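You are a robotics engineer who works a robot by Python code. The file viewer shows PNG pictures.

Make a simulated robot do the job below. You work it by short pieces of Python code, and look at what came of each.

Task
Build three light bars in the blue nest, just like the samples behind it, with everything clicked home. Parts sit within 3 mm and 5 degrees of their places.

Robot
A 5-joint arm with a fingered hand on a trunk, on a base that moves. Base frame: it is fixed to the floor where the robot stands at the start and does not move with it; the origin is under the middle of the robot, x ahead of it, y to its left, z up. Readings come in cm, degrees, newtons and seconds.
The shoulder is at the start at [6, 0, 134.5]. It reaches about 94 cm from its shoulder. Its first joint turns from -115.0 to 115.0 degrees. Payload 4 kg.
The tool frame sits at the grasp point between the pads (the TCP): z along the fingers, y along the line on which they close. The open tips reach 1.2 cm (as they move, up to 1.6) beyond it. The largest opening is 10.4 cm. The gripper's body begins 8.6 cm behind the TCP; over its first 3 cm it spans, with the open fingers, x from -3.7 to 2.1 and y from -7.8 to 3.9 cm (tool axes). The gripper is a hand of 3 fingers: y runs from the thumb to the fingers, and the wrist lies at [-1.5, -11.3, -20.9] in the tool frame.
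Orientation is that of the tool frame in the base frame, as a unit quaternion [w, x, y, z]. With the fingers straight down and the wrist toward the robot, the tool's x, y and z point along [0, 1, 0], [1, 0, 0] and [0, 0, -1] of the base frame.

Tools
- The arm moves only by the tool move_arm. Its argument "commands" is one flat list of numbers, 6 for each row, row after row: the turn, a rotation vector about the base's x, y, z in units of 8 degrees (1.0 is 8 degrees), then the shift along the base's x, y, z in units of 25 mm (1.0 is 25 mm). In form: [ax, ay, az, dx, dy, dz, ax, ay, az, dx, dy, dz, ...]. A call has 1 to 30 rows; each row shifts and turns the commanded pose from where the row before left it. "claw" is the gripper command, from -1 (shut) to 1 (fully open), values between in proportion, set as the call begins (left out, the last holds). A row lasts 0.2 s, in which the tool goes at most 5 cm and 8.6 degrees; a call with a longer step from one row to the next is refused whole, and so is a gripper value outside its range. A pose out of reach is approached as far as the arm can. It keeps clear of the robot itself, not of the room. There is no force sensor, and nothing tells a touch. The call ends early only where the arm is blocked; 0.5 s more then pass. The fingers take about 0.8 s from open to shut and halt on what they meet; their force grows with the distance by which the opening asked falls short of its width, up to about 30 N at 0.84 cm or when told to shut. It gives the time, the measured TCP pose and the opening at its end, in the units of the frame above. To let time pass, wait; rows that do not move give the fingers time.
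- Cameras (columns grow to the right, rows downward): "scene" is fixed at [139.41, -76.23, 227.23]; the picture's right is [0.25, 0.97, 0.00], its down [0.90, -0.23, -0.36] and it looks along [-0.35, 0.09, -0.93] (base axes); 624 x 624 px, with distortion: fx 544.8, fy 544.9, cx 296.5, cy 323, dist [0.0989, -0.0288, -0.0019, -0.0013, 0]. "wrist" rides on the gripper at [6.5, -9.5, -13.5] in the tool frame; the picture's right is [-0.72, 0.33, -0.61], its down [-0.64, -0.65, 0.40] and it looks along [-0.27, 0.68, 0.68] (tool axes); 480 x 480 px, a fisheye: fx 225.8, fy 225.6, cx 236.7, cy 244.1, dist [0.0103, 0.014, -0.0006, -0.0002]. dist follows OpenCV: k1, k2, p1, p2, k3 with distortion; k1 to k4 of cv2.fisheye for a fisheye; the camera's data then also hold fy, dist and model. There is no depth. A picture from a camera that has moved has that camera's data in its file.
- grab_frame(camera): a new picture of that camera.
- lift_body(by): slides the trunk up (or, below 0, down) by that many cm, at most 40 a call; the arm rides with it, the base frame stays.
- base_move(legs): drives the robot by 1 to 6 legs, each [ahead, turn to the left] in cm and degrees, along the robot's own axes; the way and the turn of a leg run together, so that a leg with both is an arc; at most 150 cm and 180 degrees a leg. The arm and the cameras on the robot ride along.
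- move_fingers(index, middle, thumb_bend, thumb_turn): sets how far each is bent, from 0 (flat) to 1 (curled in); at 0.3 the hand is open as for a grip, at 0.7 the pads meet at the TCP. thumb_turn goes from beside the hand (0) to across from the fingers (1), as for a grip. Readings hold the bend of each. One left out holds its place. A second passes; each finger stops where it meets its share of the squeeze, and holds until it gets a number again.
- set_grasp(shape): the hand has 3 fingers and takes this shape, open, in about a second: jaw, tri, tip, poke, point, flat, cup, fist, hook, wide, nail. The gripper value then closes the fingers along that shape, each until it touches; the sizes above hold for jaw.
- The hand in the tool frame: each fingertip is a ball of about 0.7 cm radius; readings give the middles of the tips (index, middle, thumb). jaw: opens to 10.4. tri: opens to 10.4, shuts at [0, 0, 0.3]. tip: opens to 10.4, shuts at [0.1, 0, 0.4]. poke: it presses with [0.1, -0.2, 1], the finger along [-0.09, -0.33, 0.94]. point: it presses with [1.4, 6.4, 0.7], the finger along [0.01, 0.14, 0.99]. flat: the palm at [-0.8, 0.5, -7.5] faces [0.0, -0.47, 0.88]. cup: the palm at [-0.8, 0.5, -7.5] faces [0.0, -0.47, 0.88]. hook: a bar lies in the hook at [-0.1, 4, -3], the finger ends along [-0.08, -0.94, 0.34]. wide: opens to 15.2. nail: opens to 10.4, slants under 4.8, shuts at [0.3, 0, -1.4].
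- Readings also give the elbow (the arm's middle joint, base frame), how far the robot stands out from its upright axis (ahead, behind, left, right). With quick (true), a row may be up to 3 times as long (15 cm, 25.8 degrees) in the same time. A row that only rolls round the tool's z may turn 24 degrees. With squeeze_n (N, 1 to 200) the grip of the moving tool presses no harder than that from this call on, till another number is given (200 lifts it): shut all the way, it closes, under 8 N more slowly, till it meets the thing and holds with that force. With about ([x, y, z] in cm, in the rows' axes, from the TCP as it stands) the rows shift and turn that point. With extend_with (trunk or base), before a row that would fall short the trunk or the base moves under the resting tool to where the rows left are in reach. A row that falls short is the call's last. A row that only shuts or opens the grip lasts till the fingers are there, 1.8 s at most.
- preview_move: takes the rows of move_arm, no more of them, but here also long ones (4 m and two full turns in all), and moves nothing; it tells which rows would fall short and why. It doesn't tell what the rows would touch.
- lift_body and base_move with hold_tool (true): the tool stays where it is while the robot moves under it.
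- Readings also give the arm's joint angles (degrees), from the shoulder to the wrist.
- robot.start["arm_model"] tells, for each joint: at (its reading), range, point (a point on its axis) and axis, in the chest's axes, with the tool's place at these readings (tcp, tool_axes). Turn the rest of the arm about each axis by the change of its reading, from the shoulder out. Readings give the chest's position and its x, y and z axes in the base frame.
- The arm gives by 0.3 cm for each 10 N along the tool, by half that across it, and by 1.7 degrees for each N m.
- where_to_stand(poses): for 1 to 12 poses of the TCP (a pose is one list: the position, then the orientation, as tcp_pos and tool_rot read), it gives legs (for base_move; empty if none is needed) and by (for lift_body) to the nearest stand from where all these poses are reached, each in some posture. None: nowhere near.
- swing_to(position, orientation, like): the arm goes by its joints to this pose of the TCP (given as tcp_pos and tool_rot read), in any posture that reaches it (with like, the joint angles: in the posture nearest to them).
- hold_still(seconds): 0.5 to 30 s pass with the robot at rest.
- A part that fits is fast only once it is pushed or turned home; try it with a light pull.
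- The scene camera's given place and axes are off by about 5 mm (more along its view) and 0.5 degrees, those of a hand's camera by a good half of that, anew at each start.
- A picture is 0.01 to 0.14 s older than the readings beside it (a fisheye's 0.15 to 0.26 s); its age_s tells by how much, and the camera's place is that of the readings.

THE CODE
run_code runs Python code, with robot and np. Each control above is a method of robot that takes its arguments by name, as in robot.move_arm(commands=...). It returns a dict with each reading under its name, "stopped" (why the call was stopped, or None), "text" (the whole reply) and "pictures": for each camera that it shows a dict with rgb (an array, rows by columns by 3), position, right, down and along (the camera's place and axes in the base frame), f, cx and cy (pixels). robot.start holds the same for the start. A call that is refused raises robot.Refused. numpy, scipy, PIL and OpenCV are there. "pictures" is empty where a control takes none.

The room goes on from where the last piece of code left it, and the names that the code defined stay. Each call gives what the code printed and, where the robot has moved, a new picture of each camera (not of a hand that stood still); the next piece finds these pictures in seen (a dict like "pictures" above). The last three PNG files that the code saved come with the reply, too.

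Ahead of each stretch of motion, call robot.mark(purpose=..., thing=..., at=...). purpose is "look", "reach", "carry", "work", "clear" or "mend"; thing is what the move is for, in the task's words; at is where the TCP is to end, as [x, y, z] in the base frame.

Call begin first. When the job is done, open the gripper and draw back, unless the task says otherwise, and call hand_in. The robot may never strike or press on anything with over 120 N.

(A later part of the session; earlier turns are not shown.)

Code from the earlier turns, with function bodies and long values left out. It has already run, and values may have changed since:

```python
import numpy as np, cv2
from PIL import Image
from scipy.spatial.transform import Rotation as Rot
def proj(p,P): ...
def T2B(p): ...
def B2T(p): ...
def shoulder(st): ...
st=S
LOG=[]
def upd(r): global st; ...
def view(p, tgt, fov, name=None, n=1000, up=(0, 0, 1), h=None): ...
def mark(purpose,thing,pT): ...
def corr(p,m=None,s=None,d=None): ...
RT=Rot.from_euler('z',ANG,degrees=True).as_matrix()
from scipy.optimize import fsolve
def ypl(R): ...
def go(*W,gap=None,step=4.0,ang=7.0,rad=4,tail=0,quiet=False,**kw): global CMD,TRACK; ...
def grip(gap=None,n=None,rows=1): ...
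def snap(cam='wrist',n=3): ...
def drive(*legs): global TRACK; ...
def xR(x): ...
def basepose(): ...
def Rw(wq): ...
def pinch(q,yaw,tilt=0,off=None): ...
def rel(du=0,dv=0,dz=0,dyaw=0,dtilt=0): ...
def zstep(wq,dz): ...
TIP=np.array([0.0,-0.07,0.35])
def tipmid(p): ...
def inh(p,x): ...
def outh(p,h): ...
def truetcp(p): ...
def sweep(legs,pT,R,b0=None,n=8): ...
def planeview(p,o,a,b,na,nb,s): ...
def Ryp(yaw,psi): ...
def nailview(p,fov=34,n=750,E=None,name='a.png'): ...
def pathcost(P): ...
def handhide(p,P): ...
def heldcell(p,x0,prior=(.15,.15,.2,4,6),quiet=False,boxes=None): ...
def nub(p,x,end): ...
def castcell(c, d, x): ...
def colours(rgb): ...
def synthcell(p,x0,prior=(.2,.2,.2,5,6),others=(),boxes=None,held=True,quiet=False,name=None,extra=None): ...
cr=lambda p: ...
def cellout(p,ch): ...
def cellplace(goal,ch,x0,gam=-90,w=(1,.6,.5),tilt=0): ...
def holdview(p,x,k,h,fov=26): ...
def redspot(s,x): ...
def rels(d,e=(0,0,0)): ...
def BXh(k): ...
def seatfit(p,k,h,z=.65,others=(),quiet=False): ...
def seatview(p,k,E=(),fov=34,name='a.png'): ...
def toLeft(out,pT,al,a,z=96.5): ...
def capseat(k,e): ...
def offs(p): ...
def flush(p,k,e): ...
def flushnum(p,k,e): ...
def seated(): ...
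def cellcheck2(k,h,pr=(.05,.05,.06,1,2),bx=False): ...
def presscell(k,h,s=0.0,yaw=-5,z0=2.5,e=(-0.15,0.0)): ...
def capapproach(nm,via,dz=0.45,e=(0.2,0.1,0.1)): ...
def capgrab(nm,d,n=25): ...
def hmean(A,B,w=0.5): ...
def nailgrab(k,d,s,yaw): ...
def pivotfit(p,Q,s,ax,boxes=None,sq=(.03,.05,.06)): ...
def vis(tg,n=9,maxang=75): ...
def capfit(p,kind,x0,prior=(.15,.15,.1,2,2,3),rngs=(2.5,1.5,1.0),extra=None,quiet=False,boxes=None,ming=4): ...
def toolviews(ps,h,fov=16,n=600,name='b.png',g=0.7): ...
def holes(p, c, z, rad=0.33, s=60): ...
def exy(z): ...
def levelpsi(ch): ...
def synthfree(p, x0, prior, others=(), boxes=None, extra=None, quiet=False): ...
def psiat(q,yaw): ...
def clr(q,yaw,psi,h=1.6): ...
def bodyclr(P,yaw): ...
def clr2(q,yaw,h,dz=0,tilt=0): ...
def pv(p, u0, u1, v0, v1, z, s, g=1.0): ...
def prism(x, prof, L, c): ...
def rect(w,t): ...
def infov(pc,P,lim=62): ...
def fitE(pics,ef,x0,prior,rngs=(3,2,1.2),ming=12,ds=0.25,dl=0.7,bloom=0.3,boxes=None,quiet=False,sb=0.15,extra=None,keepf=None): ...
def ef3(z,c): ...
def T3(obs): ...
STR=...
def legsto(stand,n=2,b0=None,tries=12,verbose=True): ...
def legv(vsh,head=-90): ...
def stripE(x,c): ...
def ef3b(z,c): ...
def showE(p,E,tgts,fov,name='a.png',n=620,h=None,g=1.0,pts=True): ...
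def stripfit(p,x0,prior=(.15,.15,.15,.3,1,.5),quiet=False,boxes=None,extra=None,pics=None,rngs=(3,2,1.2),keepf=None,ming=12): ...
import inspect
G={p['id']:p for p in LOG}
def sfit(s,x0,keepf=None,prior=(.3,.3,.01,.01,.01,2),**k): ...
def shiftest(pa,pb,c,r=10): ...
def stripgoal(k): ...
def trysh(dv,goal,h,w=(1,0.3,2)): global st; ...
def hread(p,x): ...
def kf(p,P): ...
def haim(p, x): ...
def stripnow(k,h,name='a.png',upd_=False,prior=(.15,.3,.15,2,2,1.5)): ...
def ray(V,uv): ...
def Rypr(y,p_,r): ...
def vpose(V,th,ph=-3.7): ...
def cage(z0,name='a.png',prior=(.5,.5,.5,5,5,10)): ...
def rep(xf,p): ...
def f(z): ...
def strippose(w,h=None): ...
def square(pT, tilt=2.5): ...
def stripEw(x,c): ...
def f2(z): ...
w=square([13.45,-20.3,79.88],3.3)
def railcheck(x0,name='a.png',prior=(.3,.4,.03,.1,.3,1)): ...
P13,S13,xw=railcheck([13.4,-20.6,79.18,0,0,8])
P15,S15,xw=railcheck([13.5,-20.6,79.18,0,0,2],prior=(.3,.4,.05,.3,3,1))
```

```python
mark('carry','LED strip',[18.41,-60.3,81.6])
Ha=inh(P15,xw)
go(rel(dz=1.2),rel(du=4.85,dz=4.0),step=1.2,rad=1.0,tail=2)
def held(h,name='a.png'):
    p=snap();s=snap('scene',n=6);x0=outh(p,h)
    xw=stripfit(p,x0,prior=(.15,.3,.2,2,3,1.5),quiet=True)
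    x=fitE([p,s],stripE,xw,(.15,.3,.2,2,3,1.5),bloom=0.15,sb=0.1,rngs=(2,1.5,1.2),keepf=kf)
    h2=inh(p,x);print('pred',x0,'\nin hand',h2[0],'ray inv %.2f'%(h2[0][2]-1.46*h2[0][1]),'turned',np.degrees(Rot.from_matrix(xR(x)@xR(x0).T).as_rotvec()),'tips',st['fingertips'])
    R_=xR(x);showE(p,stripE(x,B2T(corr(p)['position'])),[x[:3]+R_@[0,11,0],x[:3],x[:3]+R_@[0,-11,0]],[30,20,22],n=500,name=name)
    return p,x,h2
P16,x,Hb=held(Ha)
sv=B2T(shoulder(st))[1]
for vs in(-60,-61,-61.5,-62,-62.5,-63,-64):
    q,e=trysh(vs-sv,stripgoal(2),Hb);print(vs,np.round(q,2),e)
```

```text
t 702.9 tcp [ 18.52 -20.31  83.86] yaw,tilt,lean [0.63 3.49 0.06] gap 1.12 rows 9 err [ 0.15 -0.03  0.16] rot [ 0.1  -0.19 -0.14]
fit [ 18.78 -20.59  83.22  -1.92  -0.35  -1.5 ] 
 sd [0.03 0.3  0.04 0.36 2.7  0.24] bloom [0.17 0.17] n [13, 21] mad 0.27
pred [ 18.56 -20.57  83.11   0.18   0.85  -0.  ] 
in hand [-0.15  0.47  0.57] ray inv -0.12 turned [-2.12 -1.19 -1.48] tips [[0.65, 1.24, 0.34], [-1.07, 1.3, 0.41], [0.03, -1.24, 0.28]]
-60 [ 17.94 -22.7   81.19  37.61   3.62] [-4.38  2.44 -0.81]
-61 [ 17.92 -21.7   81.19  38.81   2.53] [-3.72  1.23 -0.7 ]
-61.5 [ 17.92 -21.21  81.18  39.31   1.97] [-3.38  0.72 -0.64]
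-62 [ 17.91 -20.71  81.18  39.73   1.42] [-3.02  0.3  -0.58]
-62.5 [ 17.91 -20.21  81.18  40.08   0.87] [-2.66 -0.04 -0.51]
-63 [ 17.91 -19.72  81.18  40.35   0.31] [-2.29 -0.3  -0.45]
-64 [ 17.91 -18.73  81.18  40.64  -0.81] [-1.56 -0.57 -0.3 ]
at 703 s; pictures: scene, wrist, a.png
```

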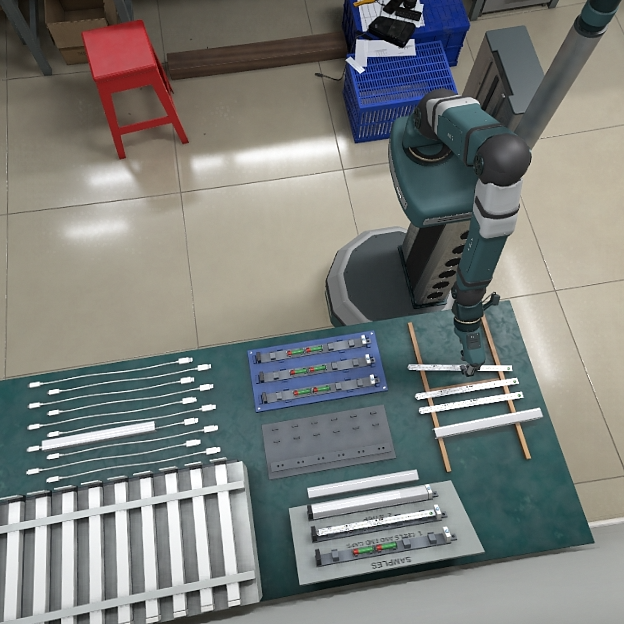

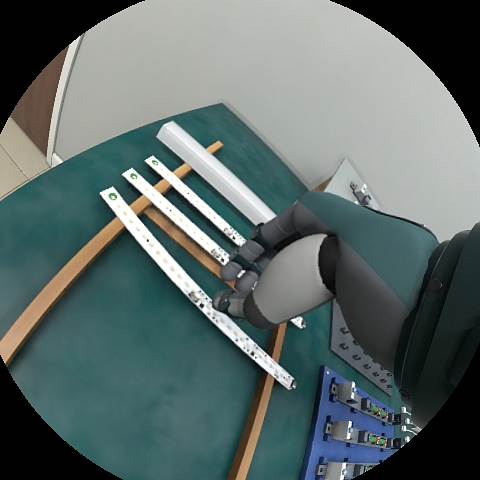

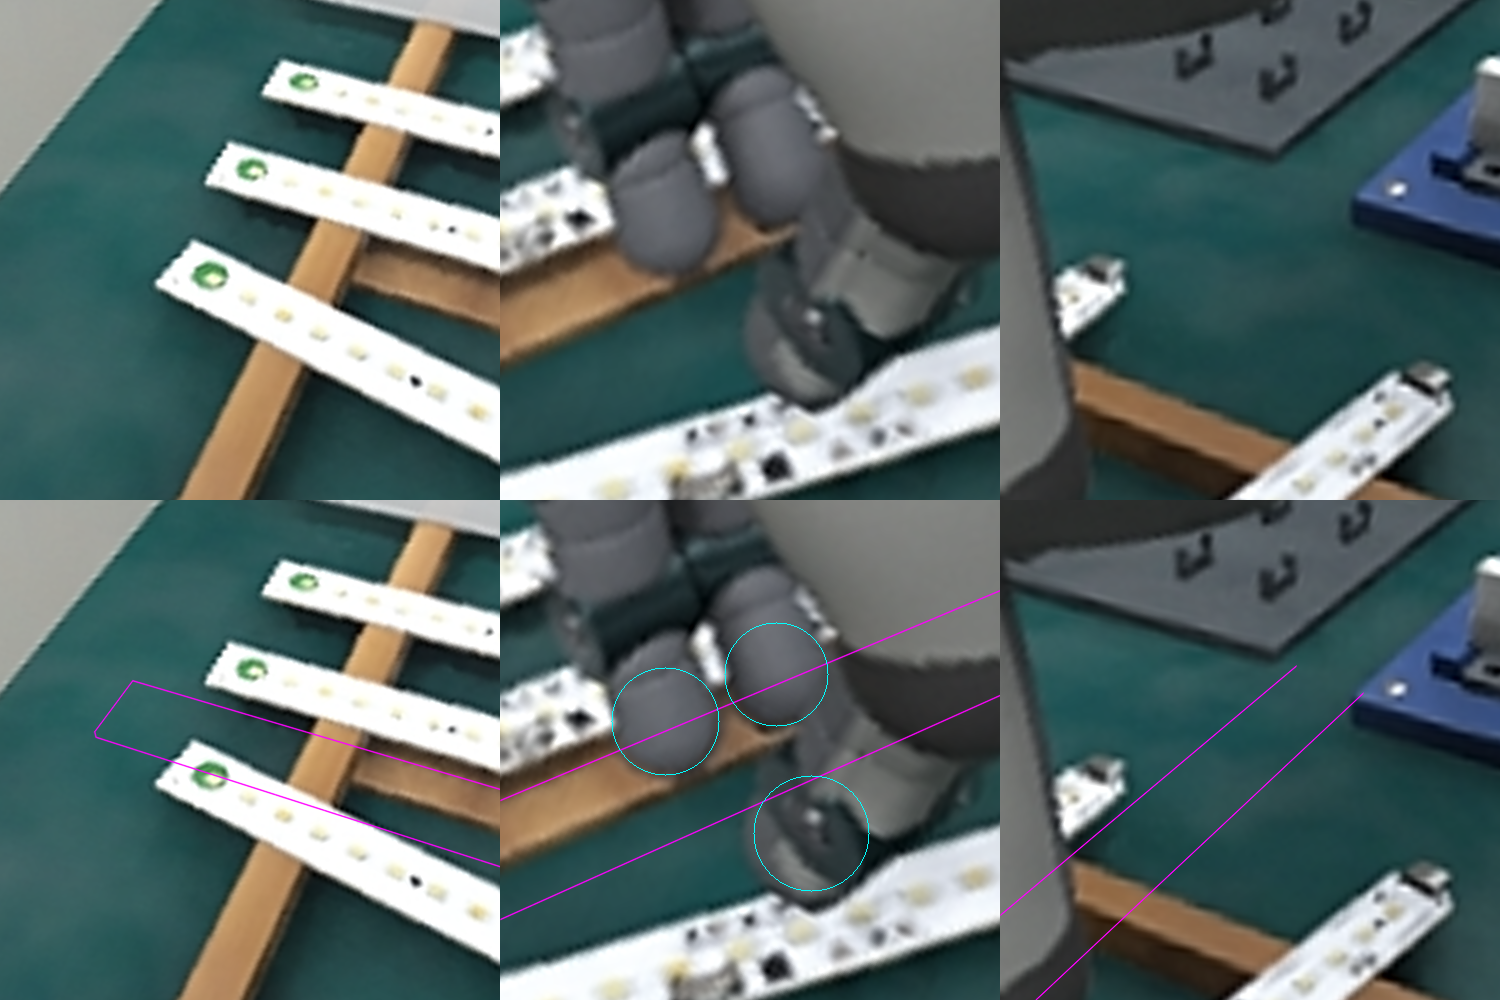

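```python
s=snap('scene',n=6);best=None
for y in range(-12,0,2):
  for u in (17.5,18,18.5,19):
    xs=sfit(s,np.array([u,-20.6,79.18,0,0,float(y)]),keepf=kf,quiet=True);n_=len(s['pts'])
    if best is None or n_>best[0]: best=(n_,xs)
xs=sfit(s,best[1],keepf=kf);xw=stripfit(P16,xs,prior=(.3,.4,.03,.1,.3,1));X0=xw
ims=[]
for i in ('W45','W63','W89','W109','W133','W139','W162','W166','W188','W191'):
    p=G[i];t,R=truetcp(p);f_=np.array(p['st']['fingertips']);print(i,p['st']['finger_gap'],f_[0],f_[2])
for i in ('W45','W48','W133','W166','W188','W191'):
    p=G[i];t,R=truetcp(p);f_=np.array(p['st']['fingertips']);V=view(corr(p),t+R@[0.2,0,-1.2],20,n=600,up=-R[:,2]);o=((V['rgb']/255.)**0.6*255).astype(np.uint8);cv2.putText(o,p['id']+' %.1f'%p['st']['finger_gap'],(5,20),0,0.6,(255,255,0),1)
    for f1 in (f_[0],f_[2]):
        q=T2B(t+R@f1);c_=proj(V,q);cv2.circle(o,tuple(int(a) for a in c_),int(0.7/np.linalg.norm(q-V['position'])*V['f']),(0,255,255),1)
    ims.append(o)
Image.fromarray(np.vstack([np.hstack(ims[:3]),np.hstack(ims[3:])])).save('a.png')
```

```text
fit [ 18.7  -20.57  79.18   0.     0.   -10.07] 
 sd [0.02 0.05 0.01 0.01 0.01 0.07] bloom [0.14] n [101] mad 0.08
fit [ 18.56 -20.65  79.18  -0.     0.02 -10.07] 
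 sd [0.02 0.02 0.03 0.1  0.29 0.08] bloom [0.12] n [69] mad 0.06
W45 3.46 [ 0.22  2.09 -1.38] [ 0.22 -2.09 -1.51]
W63 2.29 [ 0.27  1.57 -1.5 ] [ 0.23 -1.91 -1.59]
W89 2.46 [ 0.24  1.81 -1.41] [ 0.17 -2.03 -1.66]
W109 2.15 [ 0.29  1.73 -1.43] [ 0.19 -1.76 -1.52]
W133 2.25 [ 0.15  1.77 -1.28] [ 0.23 -2.03 -1.5 ]
W139 0.02 [ 0.39  0.52 -1.4 ] [ 0.25 -0.77 -1.57]
W162 1.93 [ 0.24  1.64 -1.39] [ 0.29 -1.7  -1.51]
W166 1.83 [ 0.28  1.54 -1.42] [ 0.16 -1.66 -1.42]
W188 1.88 [ 0.33  1.75 -1.42] [ 0.25 -1.69 -1.44]
W191 1.78 [ 0.24  1.49 -1.44] [ 0.18 -1.7  -1.52]
at 703 s; pictures: a.png
```

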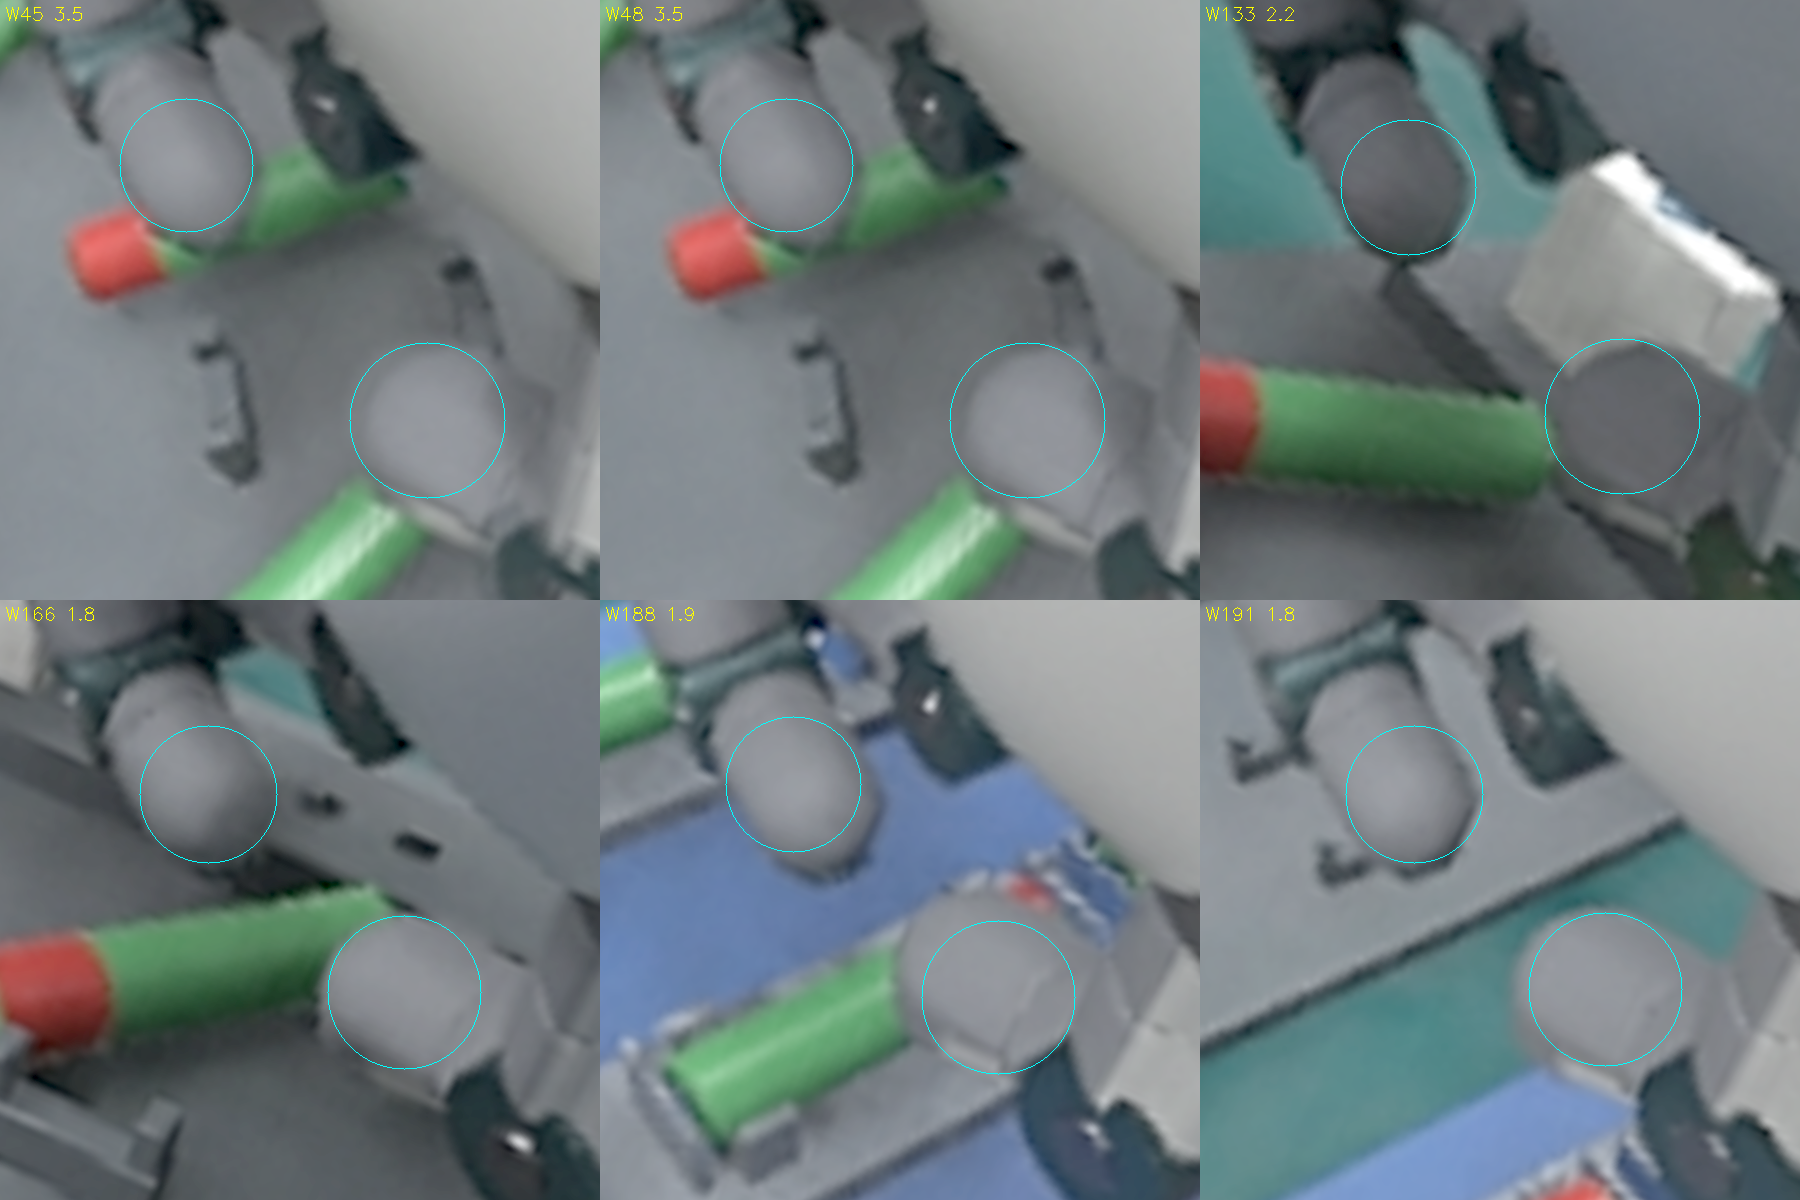

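```python
im=planeview(s,[-130,-70,0],[0,1,0],[1,0,0],160,140,6).copy()
b=basepose();print(b)
for dv,col in((0,(0,255,0)),(10,(255,0,0))): cv2.circle(im,(int((b[1]+dv+70)*6),int((b[0]+130)*6)),int(28.6*6),col,1)
Image.fromarray(im).save('a.png');print(TIP)
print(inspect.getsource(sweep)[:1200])
```

```text
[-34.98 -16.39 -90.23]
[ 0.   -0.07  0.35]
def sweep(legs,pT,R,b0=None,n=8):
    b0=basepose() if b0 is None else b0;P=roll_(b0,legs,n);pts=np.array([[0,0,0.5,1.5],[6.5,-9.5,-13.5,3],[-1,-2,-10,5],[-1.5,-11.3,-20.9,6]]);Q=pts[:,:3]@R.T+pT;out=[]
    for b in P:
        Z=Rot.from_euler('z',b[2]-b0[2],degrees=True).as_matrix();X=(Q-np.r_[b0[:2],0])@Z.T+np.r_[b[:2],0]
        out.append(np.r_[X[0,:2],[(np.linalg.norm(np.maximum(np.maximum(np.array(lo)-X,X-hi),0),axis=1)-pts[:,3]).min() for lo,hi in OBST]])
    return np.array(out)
at 703 s; pictures: a.png
```

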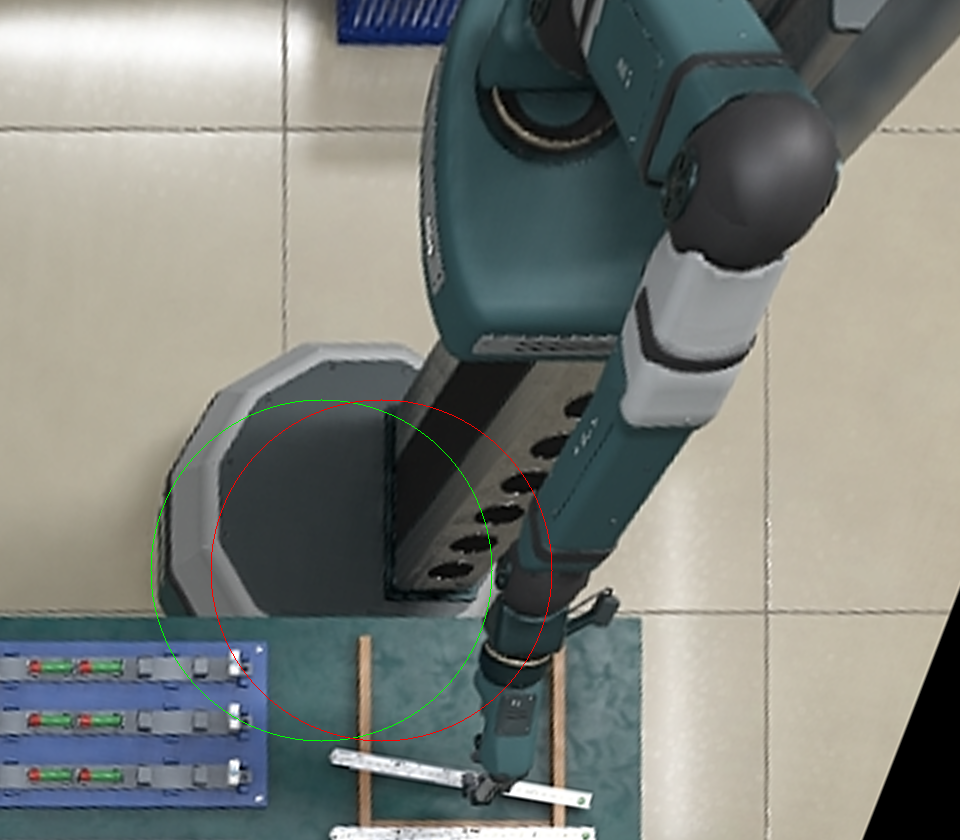

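```python
NT=np.array([0.22,-0.05,-1.45])
def nailsq(q,tilt=0):
    w=square(q,tilt)
    for i in range(3): w=square(np.array(q)-Rw(w)@NT,tilt)
    return w
def standfor(q,yaw,tilt=0,fn=nailsq):
    sv=B2T(shoulder(st))[1]
    f=lambda d:ypl(RT@Rw(fn(np.array(q)-[0,d[0],0],tilt)))[0]-yaw
    return sv+fsolve(f,[0.1])[0]
q=np.array([18.6,-20.62,79.55]);vs=standfor(q,-10.07);print(vs)
mark('mend','LED strip',q+[0,0,-1.45])
upd(robot.set_grasp(shape='nail'))
L=legv(vs);print(L);drive(L)
w=nailsq(q+[0,0,1.5]);print(np.round(w,2),ypl(RT@Rw(w)))
w=pinch(q+[0,0,1.5],-10.07,0,NT);print(np.round(w,2),ypl(RT@Rw(w)))
go(zstep(w,1.5),w,gap=2.7,step=2.5,rad=1.5,tail=2)
p=snap();P17=p;xw=stripfit(p,X0,prior=(.3,.4,.03,.1,.3,1));t,R=truetcp(p)
for j in(1,2): stripfit(p,STR[j],prior=(.3,.4,.03,.1,.3,1))
print('tips',tipmid(p),st['fingertips'],ypl(RT@R))
R_=xR(xw);showE(p,stripE(xw,B2T(corr(p)['position'])),[xw[:3]+R_@[0,11,0],xw[:3]+[0,0,.7],xw[:3]+R_@[0,-11,0]],[30,26,22],n=500)
```

```text
-12.859024533881971
[-9.59267354939573, 0.23000000000000398]
t 705.8 tcpT [ 18.43 -10.49  83.86] al,th,ph,off [ 0.84 40.57 -0.12  0.07] gap 9.29 shT [-34.89 -12.81 118.59] head -90.03 q [-90.9, 50.0, 0.0, 115.8, 0.0, -26.3, 0.1]
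[ 18.61 -20.85  79.6   37.     0.  ] [-10.13   0.    -0.  ]
[ 18.61 -20.85  79.6   37.     0.07] [-10.07   0.    -0.04]
t 714.6 tcp [ 18.48 -20.72  79.41] yaw,tilt,lean [-9.94 -0.07 -0.09] gap 2.85 rows 8 err [-0.13  0.13 -0.19] rot [-0.03  0.08  0.13]
fit [ 18.77 -20.43  79.18  -0.     0.04  -9.88] 
 sd [0.02 0.02 0.03 0.1  0.29 0.08] bloom [0.12] n [60] mad 0.07
fit [ 24.83 -20.15  79.2   -0.01   0.13   0.06] 
 sd [0.03 0.02 0.03 0.1  0.29 0.15] bloom [0.02] n [51] mad 0.06
fit [ 28.8  -20.15  79.2   -0.01   0.11   0.07] 
 sd [0.04 0.03 0.03 0.1  0.29 0.18] bloom [0.03] n [56] mad 0.07
tips [ 18.57 -20.41  80.9 ] [[0.19, 2.0, -1.41], [-0.94, -0.38, -4.85], [0.22, -2.21, -1.49]] [-9.86 -0.13 -0.11]
at 715 s; pictures: scene, wrist, a.png
```

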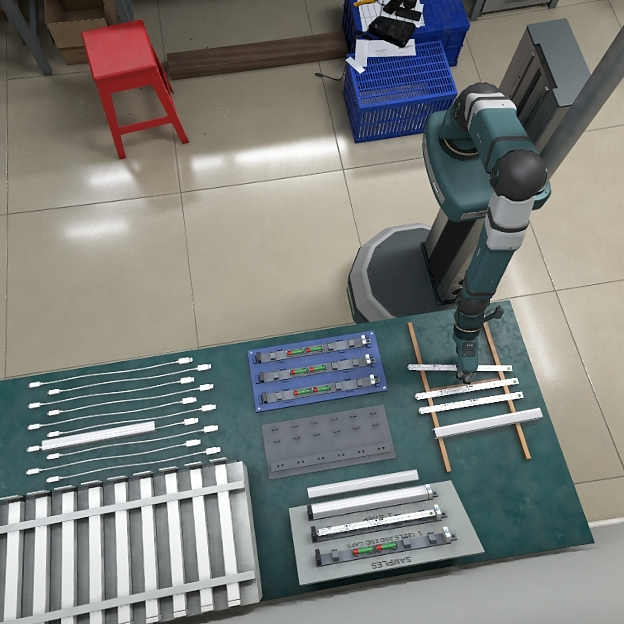

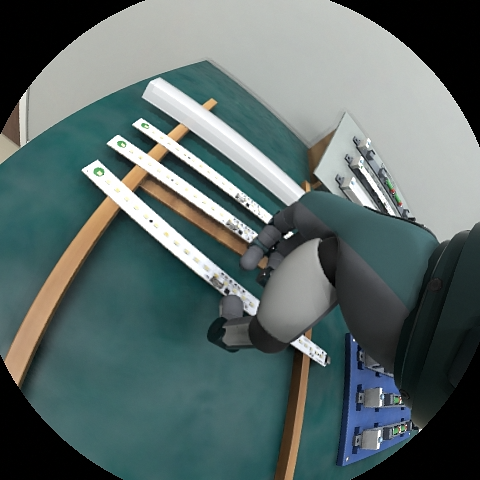

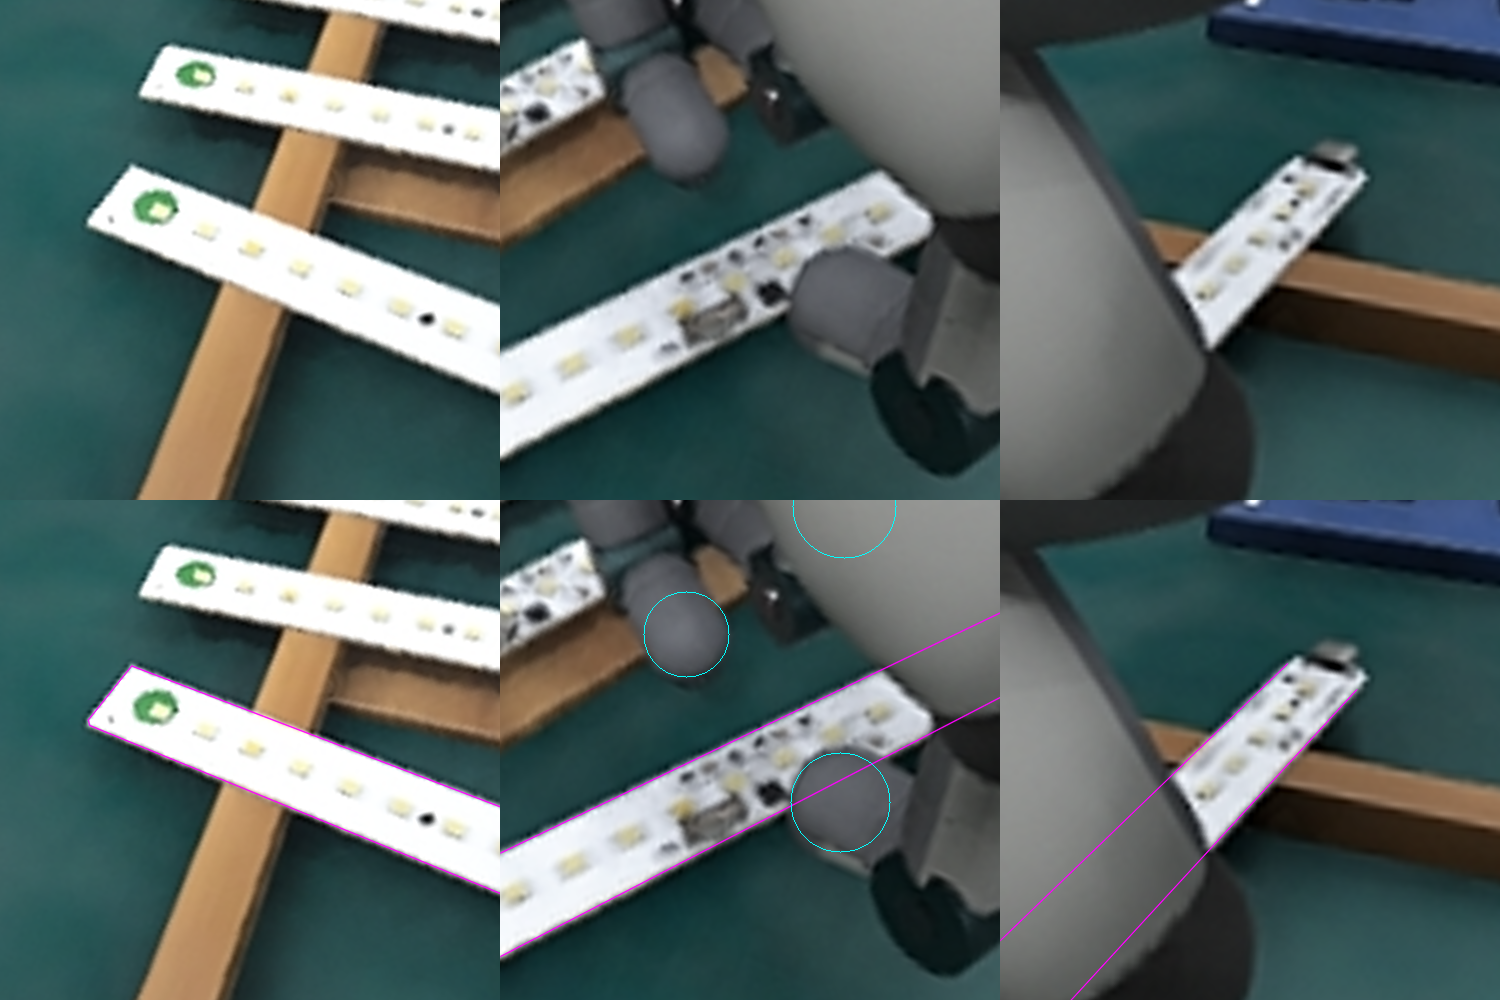

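```python
w=pinch([18.73,-20.7,79.55],-9.95,0,NT)
go(w,step=0.7,tail=2)
p=snap();print('tips',tipmid(p),stripfit(p,xw,prior=(.3,.4,.03,.1,.3,1),quiet=True))
grip(n=6,rows=6)
P18,S18,xw=railcheck([18.7,-20.6,79.18,0,0,-10],prior=(.3,.4,.1,.3,3,1))
```

```text
t 715.9 tcp [ 18.73 -20.98  78.02] yaw,tilt,lean [-9.94 -0.05 -0.25] gap 2.74 rows 6 err [-0.01 -0.05 -0.08] rot [-0.04  0.06  0.01]
tips [ 18.82 -20.58  79.44] [ 18.71 -20.39  79.17  -0.     0.12  -9.88]
t 718.2 tcp [ 18.67 -20.89  78.13] [-9.94 -0.05 -0.25] gap 1.05 bend [0.75, 0.97, 0.5, 1.0] tips [[0.4, 0.9, -1.31], [-0.86, -0.34, -5.36], [0.25, -1.68, -1.65]]
fit [ 18.55 -20.41  79.18   0.    -0.    -8.82] 
 sd [0.01 0.05 0.01 0.01 0.01 0.08] bloom [0.1] n [102] mad 0.13
fit [ 18.5  -20.48  79.15   0.02   1.39  -8.71] 
 sd [0.07 0.06 0.09 0.26 1.06 0.19] bloom [0.11] n [62] mad 0.08
tcp [ 18.77 -20.92  78.  ] tips [[19.73, -20.67, 79.31], [18.3, -21.67, 83.37], [17.16, -20.37, 79.66]] hand [-10.02  -0.09  -0.36]
at 718 s; pictures: scene, wrist, a.png
```

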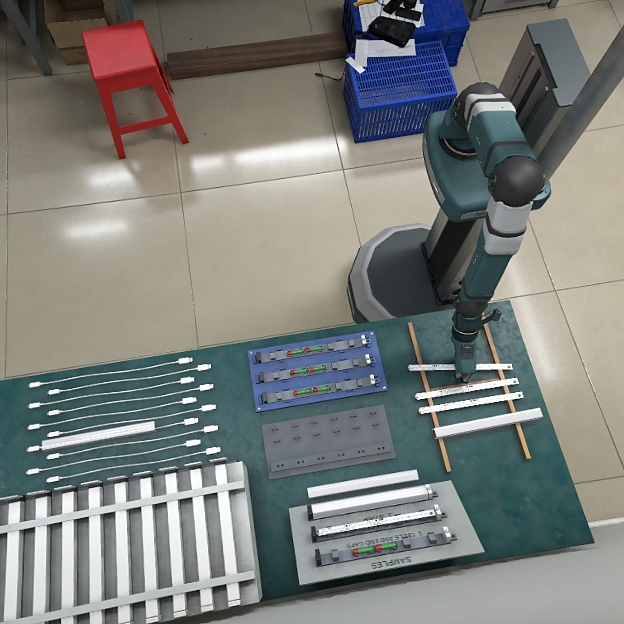

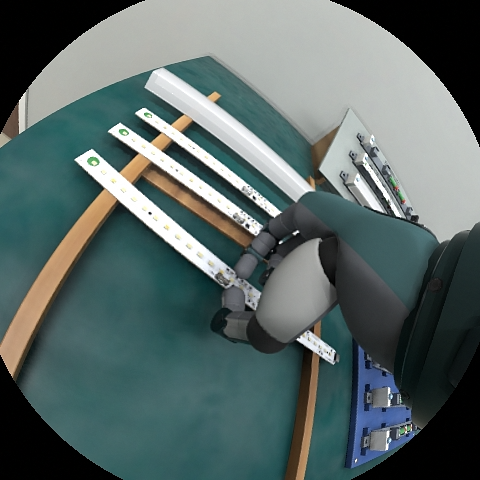

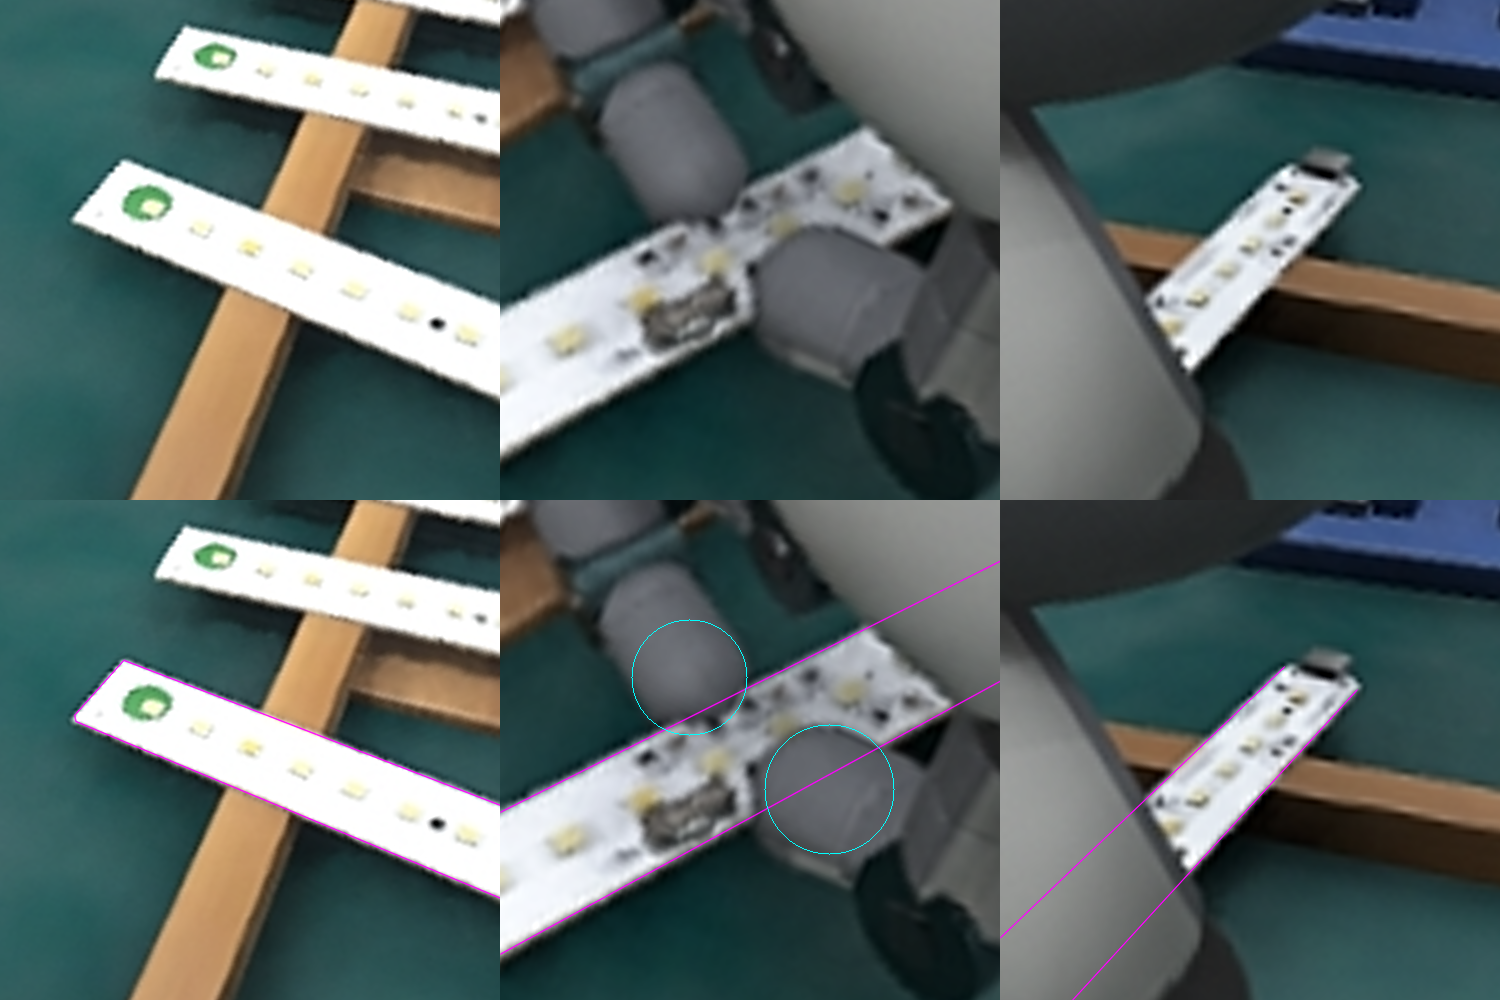

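```python
Ha=inh(P18,xw);print(Ha[0])
mark('carry','LED strip',[18.7,-20.9,79.2])
go(rel(dz=1.0),step=0.5,tail=3)
P19,x,Hb=held(Ha)
```

```text
[ 0.38 -0.34 -1.15]
t 720.1 tcp [ 18.66 -21.01  79.02] yaw,tilt,lean [-10.04  -0.14  -0.18] gap 0.53 rows 7 err [-0.07 -0.08 -0.09] rot [ 0.05  0.13 -0.09]
fit [ 18.38 -20.49  80.22   3.47   8.    -7.35] 
 sd [0.01 0.03 0.02 0.15 1.45 0.09] bloom [ 0.12 -0.18] n [36, 61] mad 0.12
pred [ 18.47 -20.62  80.26   0.02   1.35  -8.61] 
in hand [ 0.49 -0.45 -1.11] ray inv -0.46 turned [3.95 6.37 1.2 ] tips [[0.42, 0.65, -1.44], [-0.86, -0.24, -5.81], [0.27, -1.41, -1.47]]
at 720 s; pictures: scene, wrist, a.png
```

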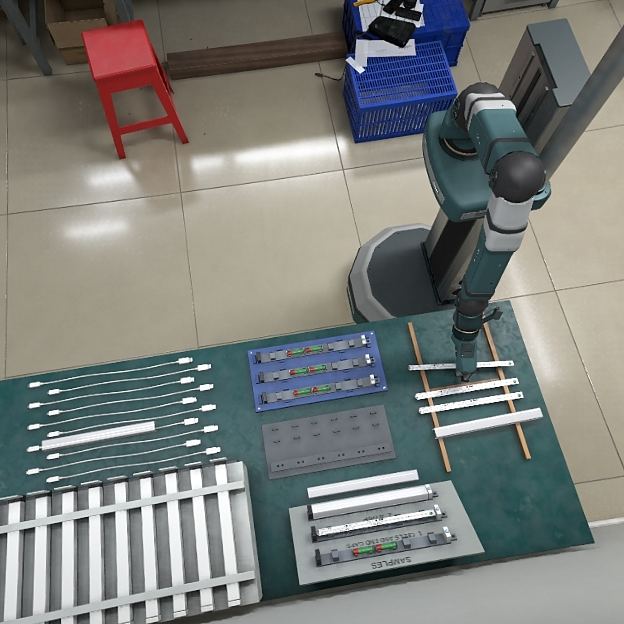

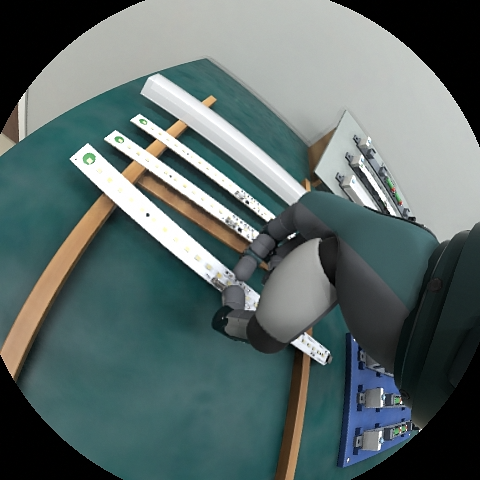

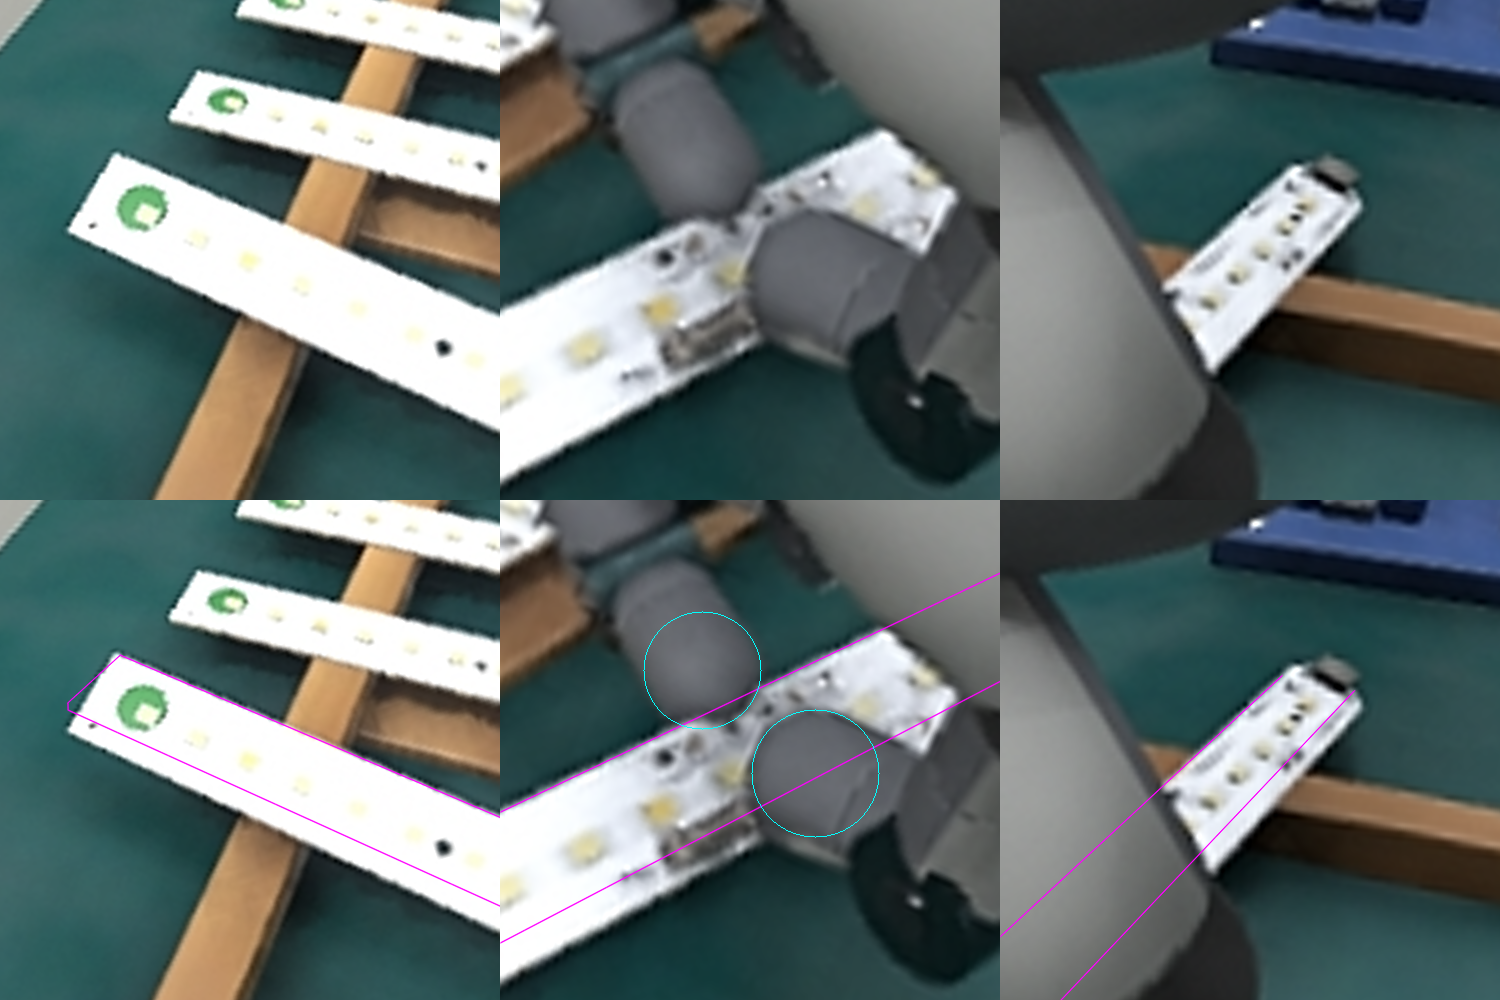

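```python
S19=LOG[-1]
for r0 in(-15,-25,-35):
    x0=np.r_[18.4,-20.5,79.9,np.degrees(Rot.from_matrix(Rypr(-7.5,2,r0)).as_rotvec())]
    xx=fitE([P19,S19],stripE,x0,(.5,.5,.3,3,8,3),bloom=0.15,sb=0.05,rngs=(6,4,3,2,1.5),keepf=kf)
    print(r0,xx[:3],Rot.from_matrix(xR(xx)).as_euler('ZXY',degrees=True))
rep(xx,P19);x=xx
R_=xR(x);showE(P19,stripE(x,B2T(corr(P19)['position'])),[x[:3]+R_@[0,11,0],x[:3],x[:3]+R_@[0,-11,0]],[30,20,22],n=500)
```

```text
fit [ 18.31 -20.47  80.     1.43 -23.02  -8.06] 
 sd [0.01 0.02 0.02 0.17 1.72 0.06] bloom [0.19 0.15] n [64, 61] mad 0.10
-15 [ 18.31 -20.47  80.  ] [ -7.57   2.98 -22.86]
fit [ 18.31 -20.47  80.     1.4  -23.45  -8.07] 
 sd [0.01 0.02 0.02 0.17 1.76 0.06] bloom [0.19 0.15] n [64, 61] mad 0.09
-25 [ 18.31 -20.47  80.  ] [ -7.57   2.98 -23.3 ]
fit [ 18.31 -20.47  79.99   1.36 -23.93  -8.08] 
 sd [0.01 0.02 0.02 0.17 1.79 0.06] bloom [0.18 0.16] n [64, 61] mad 0.09
-35 [ 18.31 -20.47  79.99] [ -7.57   2.98 -23.78]
centre [ 18.31 -20.47  79.99] yaw,pitch,roll [ -7.57   2.98 -23.78]
[[15.76, -34.22, 78.95], [17.61, -20.36, 79.68], [19.45, -6.5, 80.41]]
[[17.18, -34.44, 79.58], [19.02, -20.58, 80.31], [20.86, -6.72, 81.04]]
in tool [ 0.5  -0.52 -0.89] 
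 [[ 0.01  1.   -0.07]
 [ 0.91 -0.04 -0.4 ]
 [-0.4  -0.06 -0.91]]
edge in tool [ 0.49 -1.23 -0.57]
edge in tool [ 0.51  0.19 -1.2 ]
at 720 s; pictures: a.png
```

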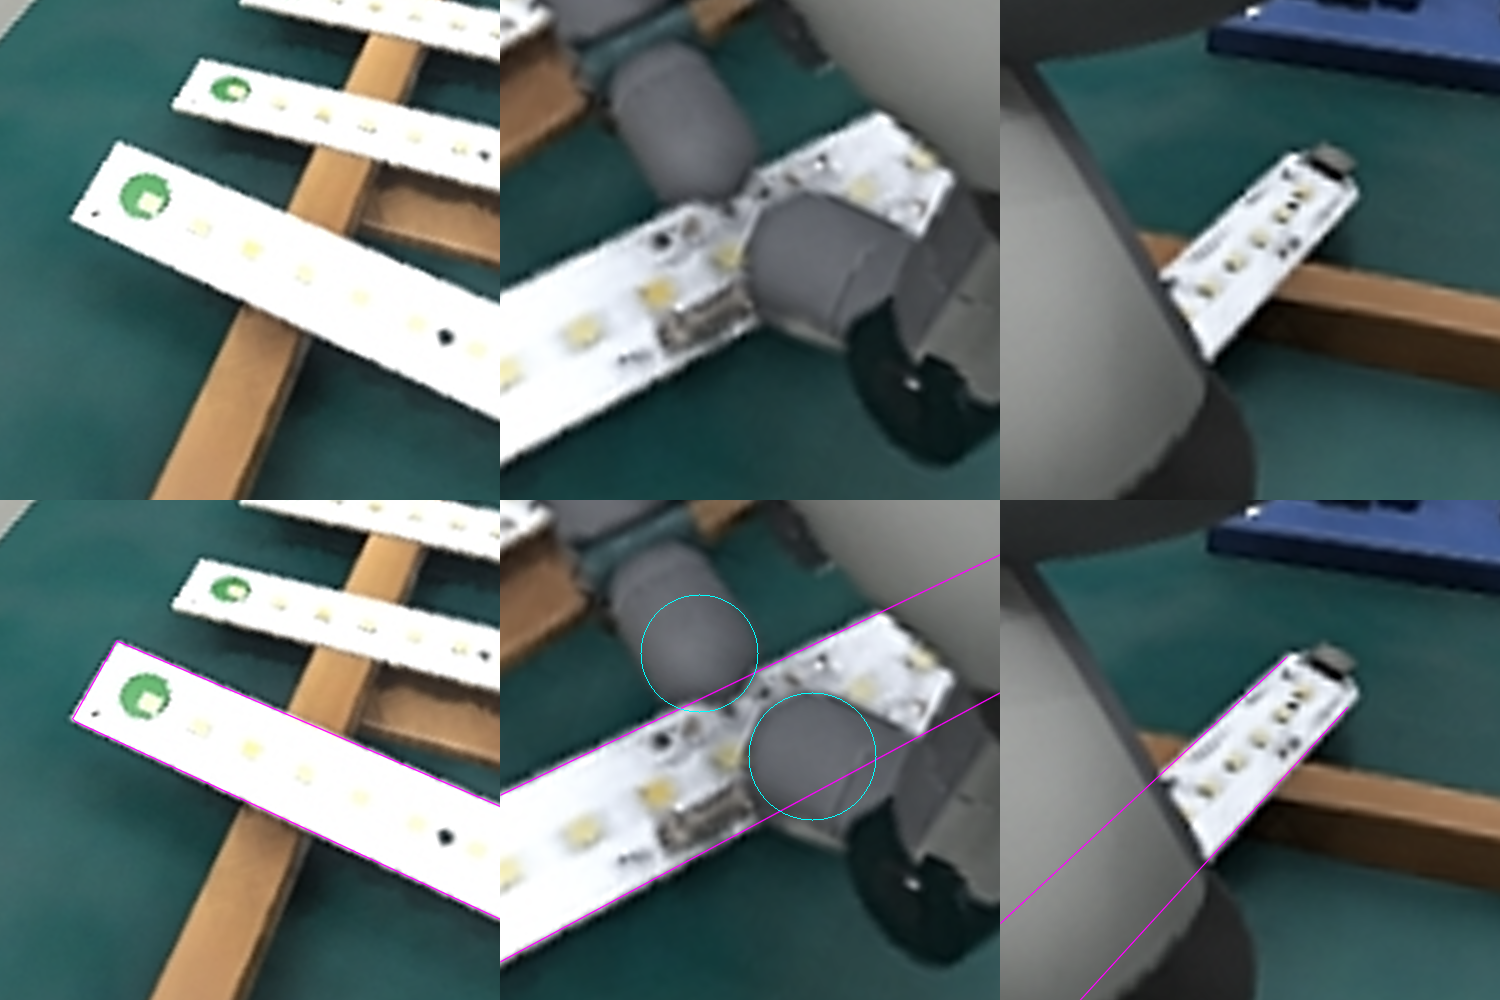

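```python
mark('mend','LED strip',[18.6,-20.9,81.3])
go(rel(du=-0.2,dz=-0.85),step=0.6)
grip(2.7,rows=2)
go(rel(dz=3.2),step=2,tail=1)
upd(robot.set_grasp(shape='jaw'))
s=snap('scene',n=6);best=None
for y in range(-14,0,2):
  for u in (17.5,18,18.5,19):
    xs=sfit(s,np.array([u,-20.5,79.18,0,0,float(y)]),keepf=kf,quiet=True);n_=len(s['pts'])
    if best is None or n_>best[0]: best=(n_,xs)
P20,S20,xw=railcheck(best[1])
# slant of the last finger links, from the joint pins seen in an earlier picture
p=P13;t,R=truetcp(p);f_=np.array(p['st']['fingertips']);xx=stripfit(p,np.array([13.46,-20.55,79.18,0,0,7.75]),quiet=True,prior=(.3,.4,.03,.1,.3,1));V=view(corr(p),xx[:3],20,n=500)
for nm,uv,tip in(('index',(27,68),f_[0]),('thumb',(338,338),f_[2])):
    c,d=ray(V,uv);c=R.T@(c-t);d=R.T@d
    print(nm,tip,[np.round(c+d*(xp-c[0])/d[0]-tip,2).tolist() for xp in tip[0]+np.array([.6,.7,.8,.9,1.0,1.1,1.2])])
```

```text
t 720.9 tcp [ 18.54 -21.19  78.51] yaw,tilt,lean [-9.94  0.11 -0.23] gap 0.53 rows 3 err [ 0.02 -0.25  0.25] rot [-0.02 -0.11  0.01]
t 722.1 tcp [ 18.34 -21.1   78.16] [-10.04  -0.12  -0.34] gap 2.8 bend [0.71, 0.93, 0.5, 1.0] tips [[0.26, 2.09, -1.41], [-0.89, -0.37, -4.75], [0.14, -2.31, -1.51]]
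t 723.1 tcp [ 18.5  -20.94  81.53] yaw,tilt,lean [-9.94 -0.14 -0.18] gap 2.8 rows 4 err [-0.03  0.    0.06] rot [0.03 0.14 0.01]
fit [ 18.27 -20.54  79.18   0.    -0.    -6.66] 
 sd [0.01 0.05 0.01 0.01 0.01 0.08] bloom [0.18] n [102] mad 0.10
fit [ 18.22 -20.42  79.18   0.    -0.    -6.59] 
 sd [0.02 0.02 0.03 0.1  0.29 0.07] bloom [0.14] n [72] mad 0.06
tcp [ 18.5  -20.84  81.38] tips [[24.11, -21.39, 80.99], [23.64, -22.91, 80.87], [12.74, -19.7, 81.23]] hand [-9.92 -0.08 -0.19]
index [0.53 1.85 0.4 ] [[0.6, 1.48, -0.84], [0.7, 1.24, -1.08], [0.8, 0.99, -1.32], [0.9, 0.75, -1.56], [1.0, 0.51, -1.8], [1.1, 0.27, -2.04], [1.2, 0.03, -2.28]]
thumb [-0.02 -2.11  0.33] [[0.6, -0.7, -1.62], [0.7, -0.82, -1.82], [0.8, -0.93, -2.02], [0.9, -1.04, -2.23], [1.0, -1.16, -2.43], [1.1, -1.27, -2.64], [1.2, -1.38, -2.84]]
at 724 s; pictures: scene, wrist, a.png
```

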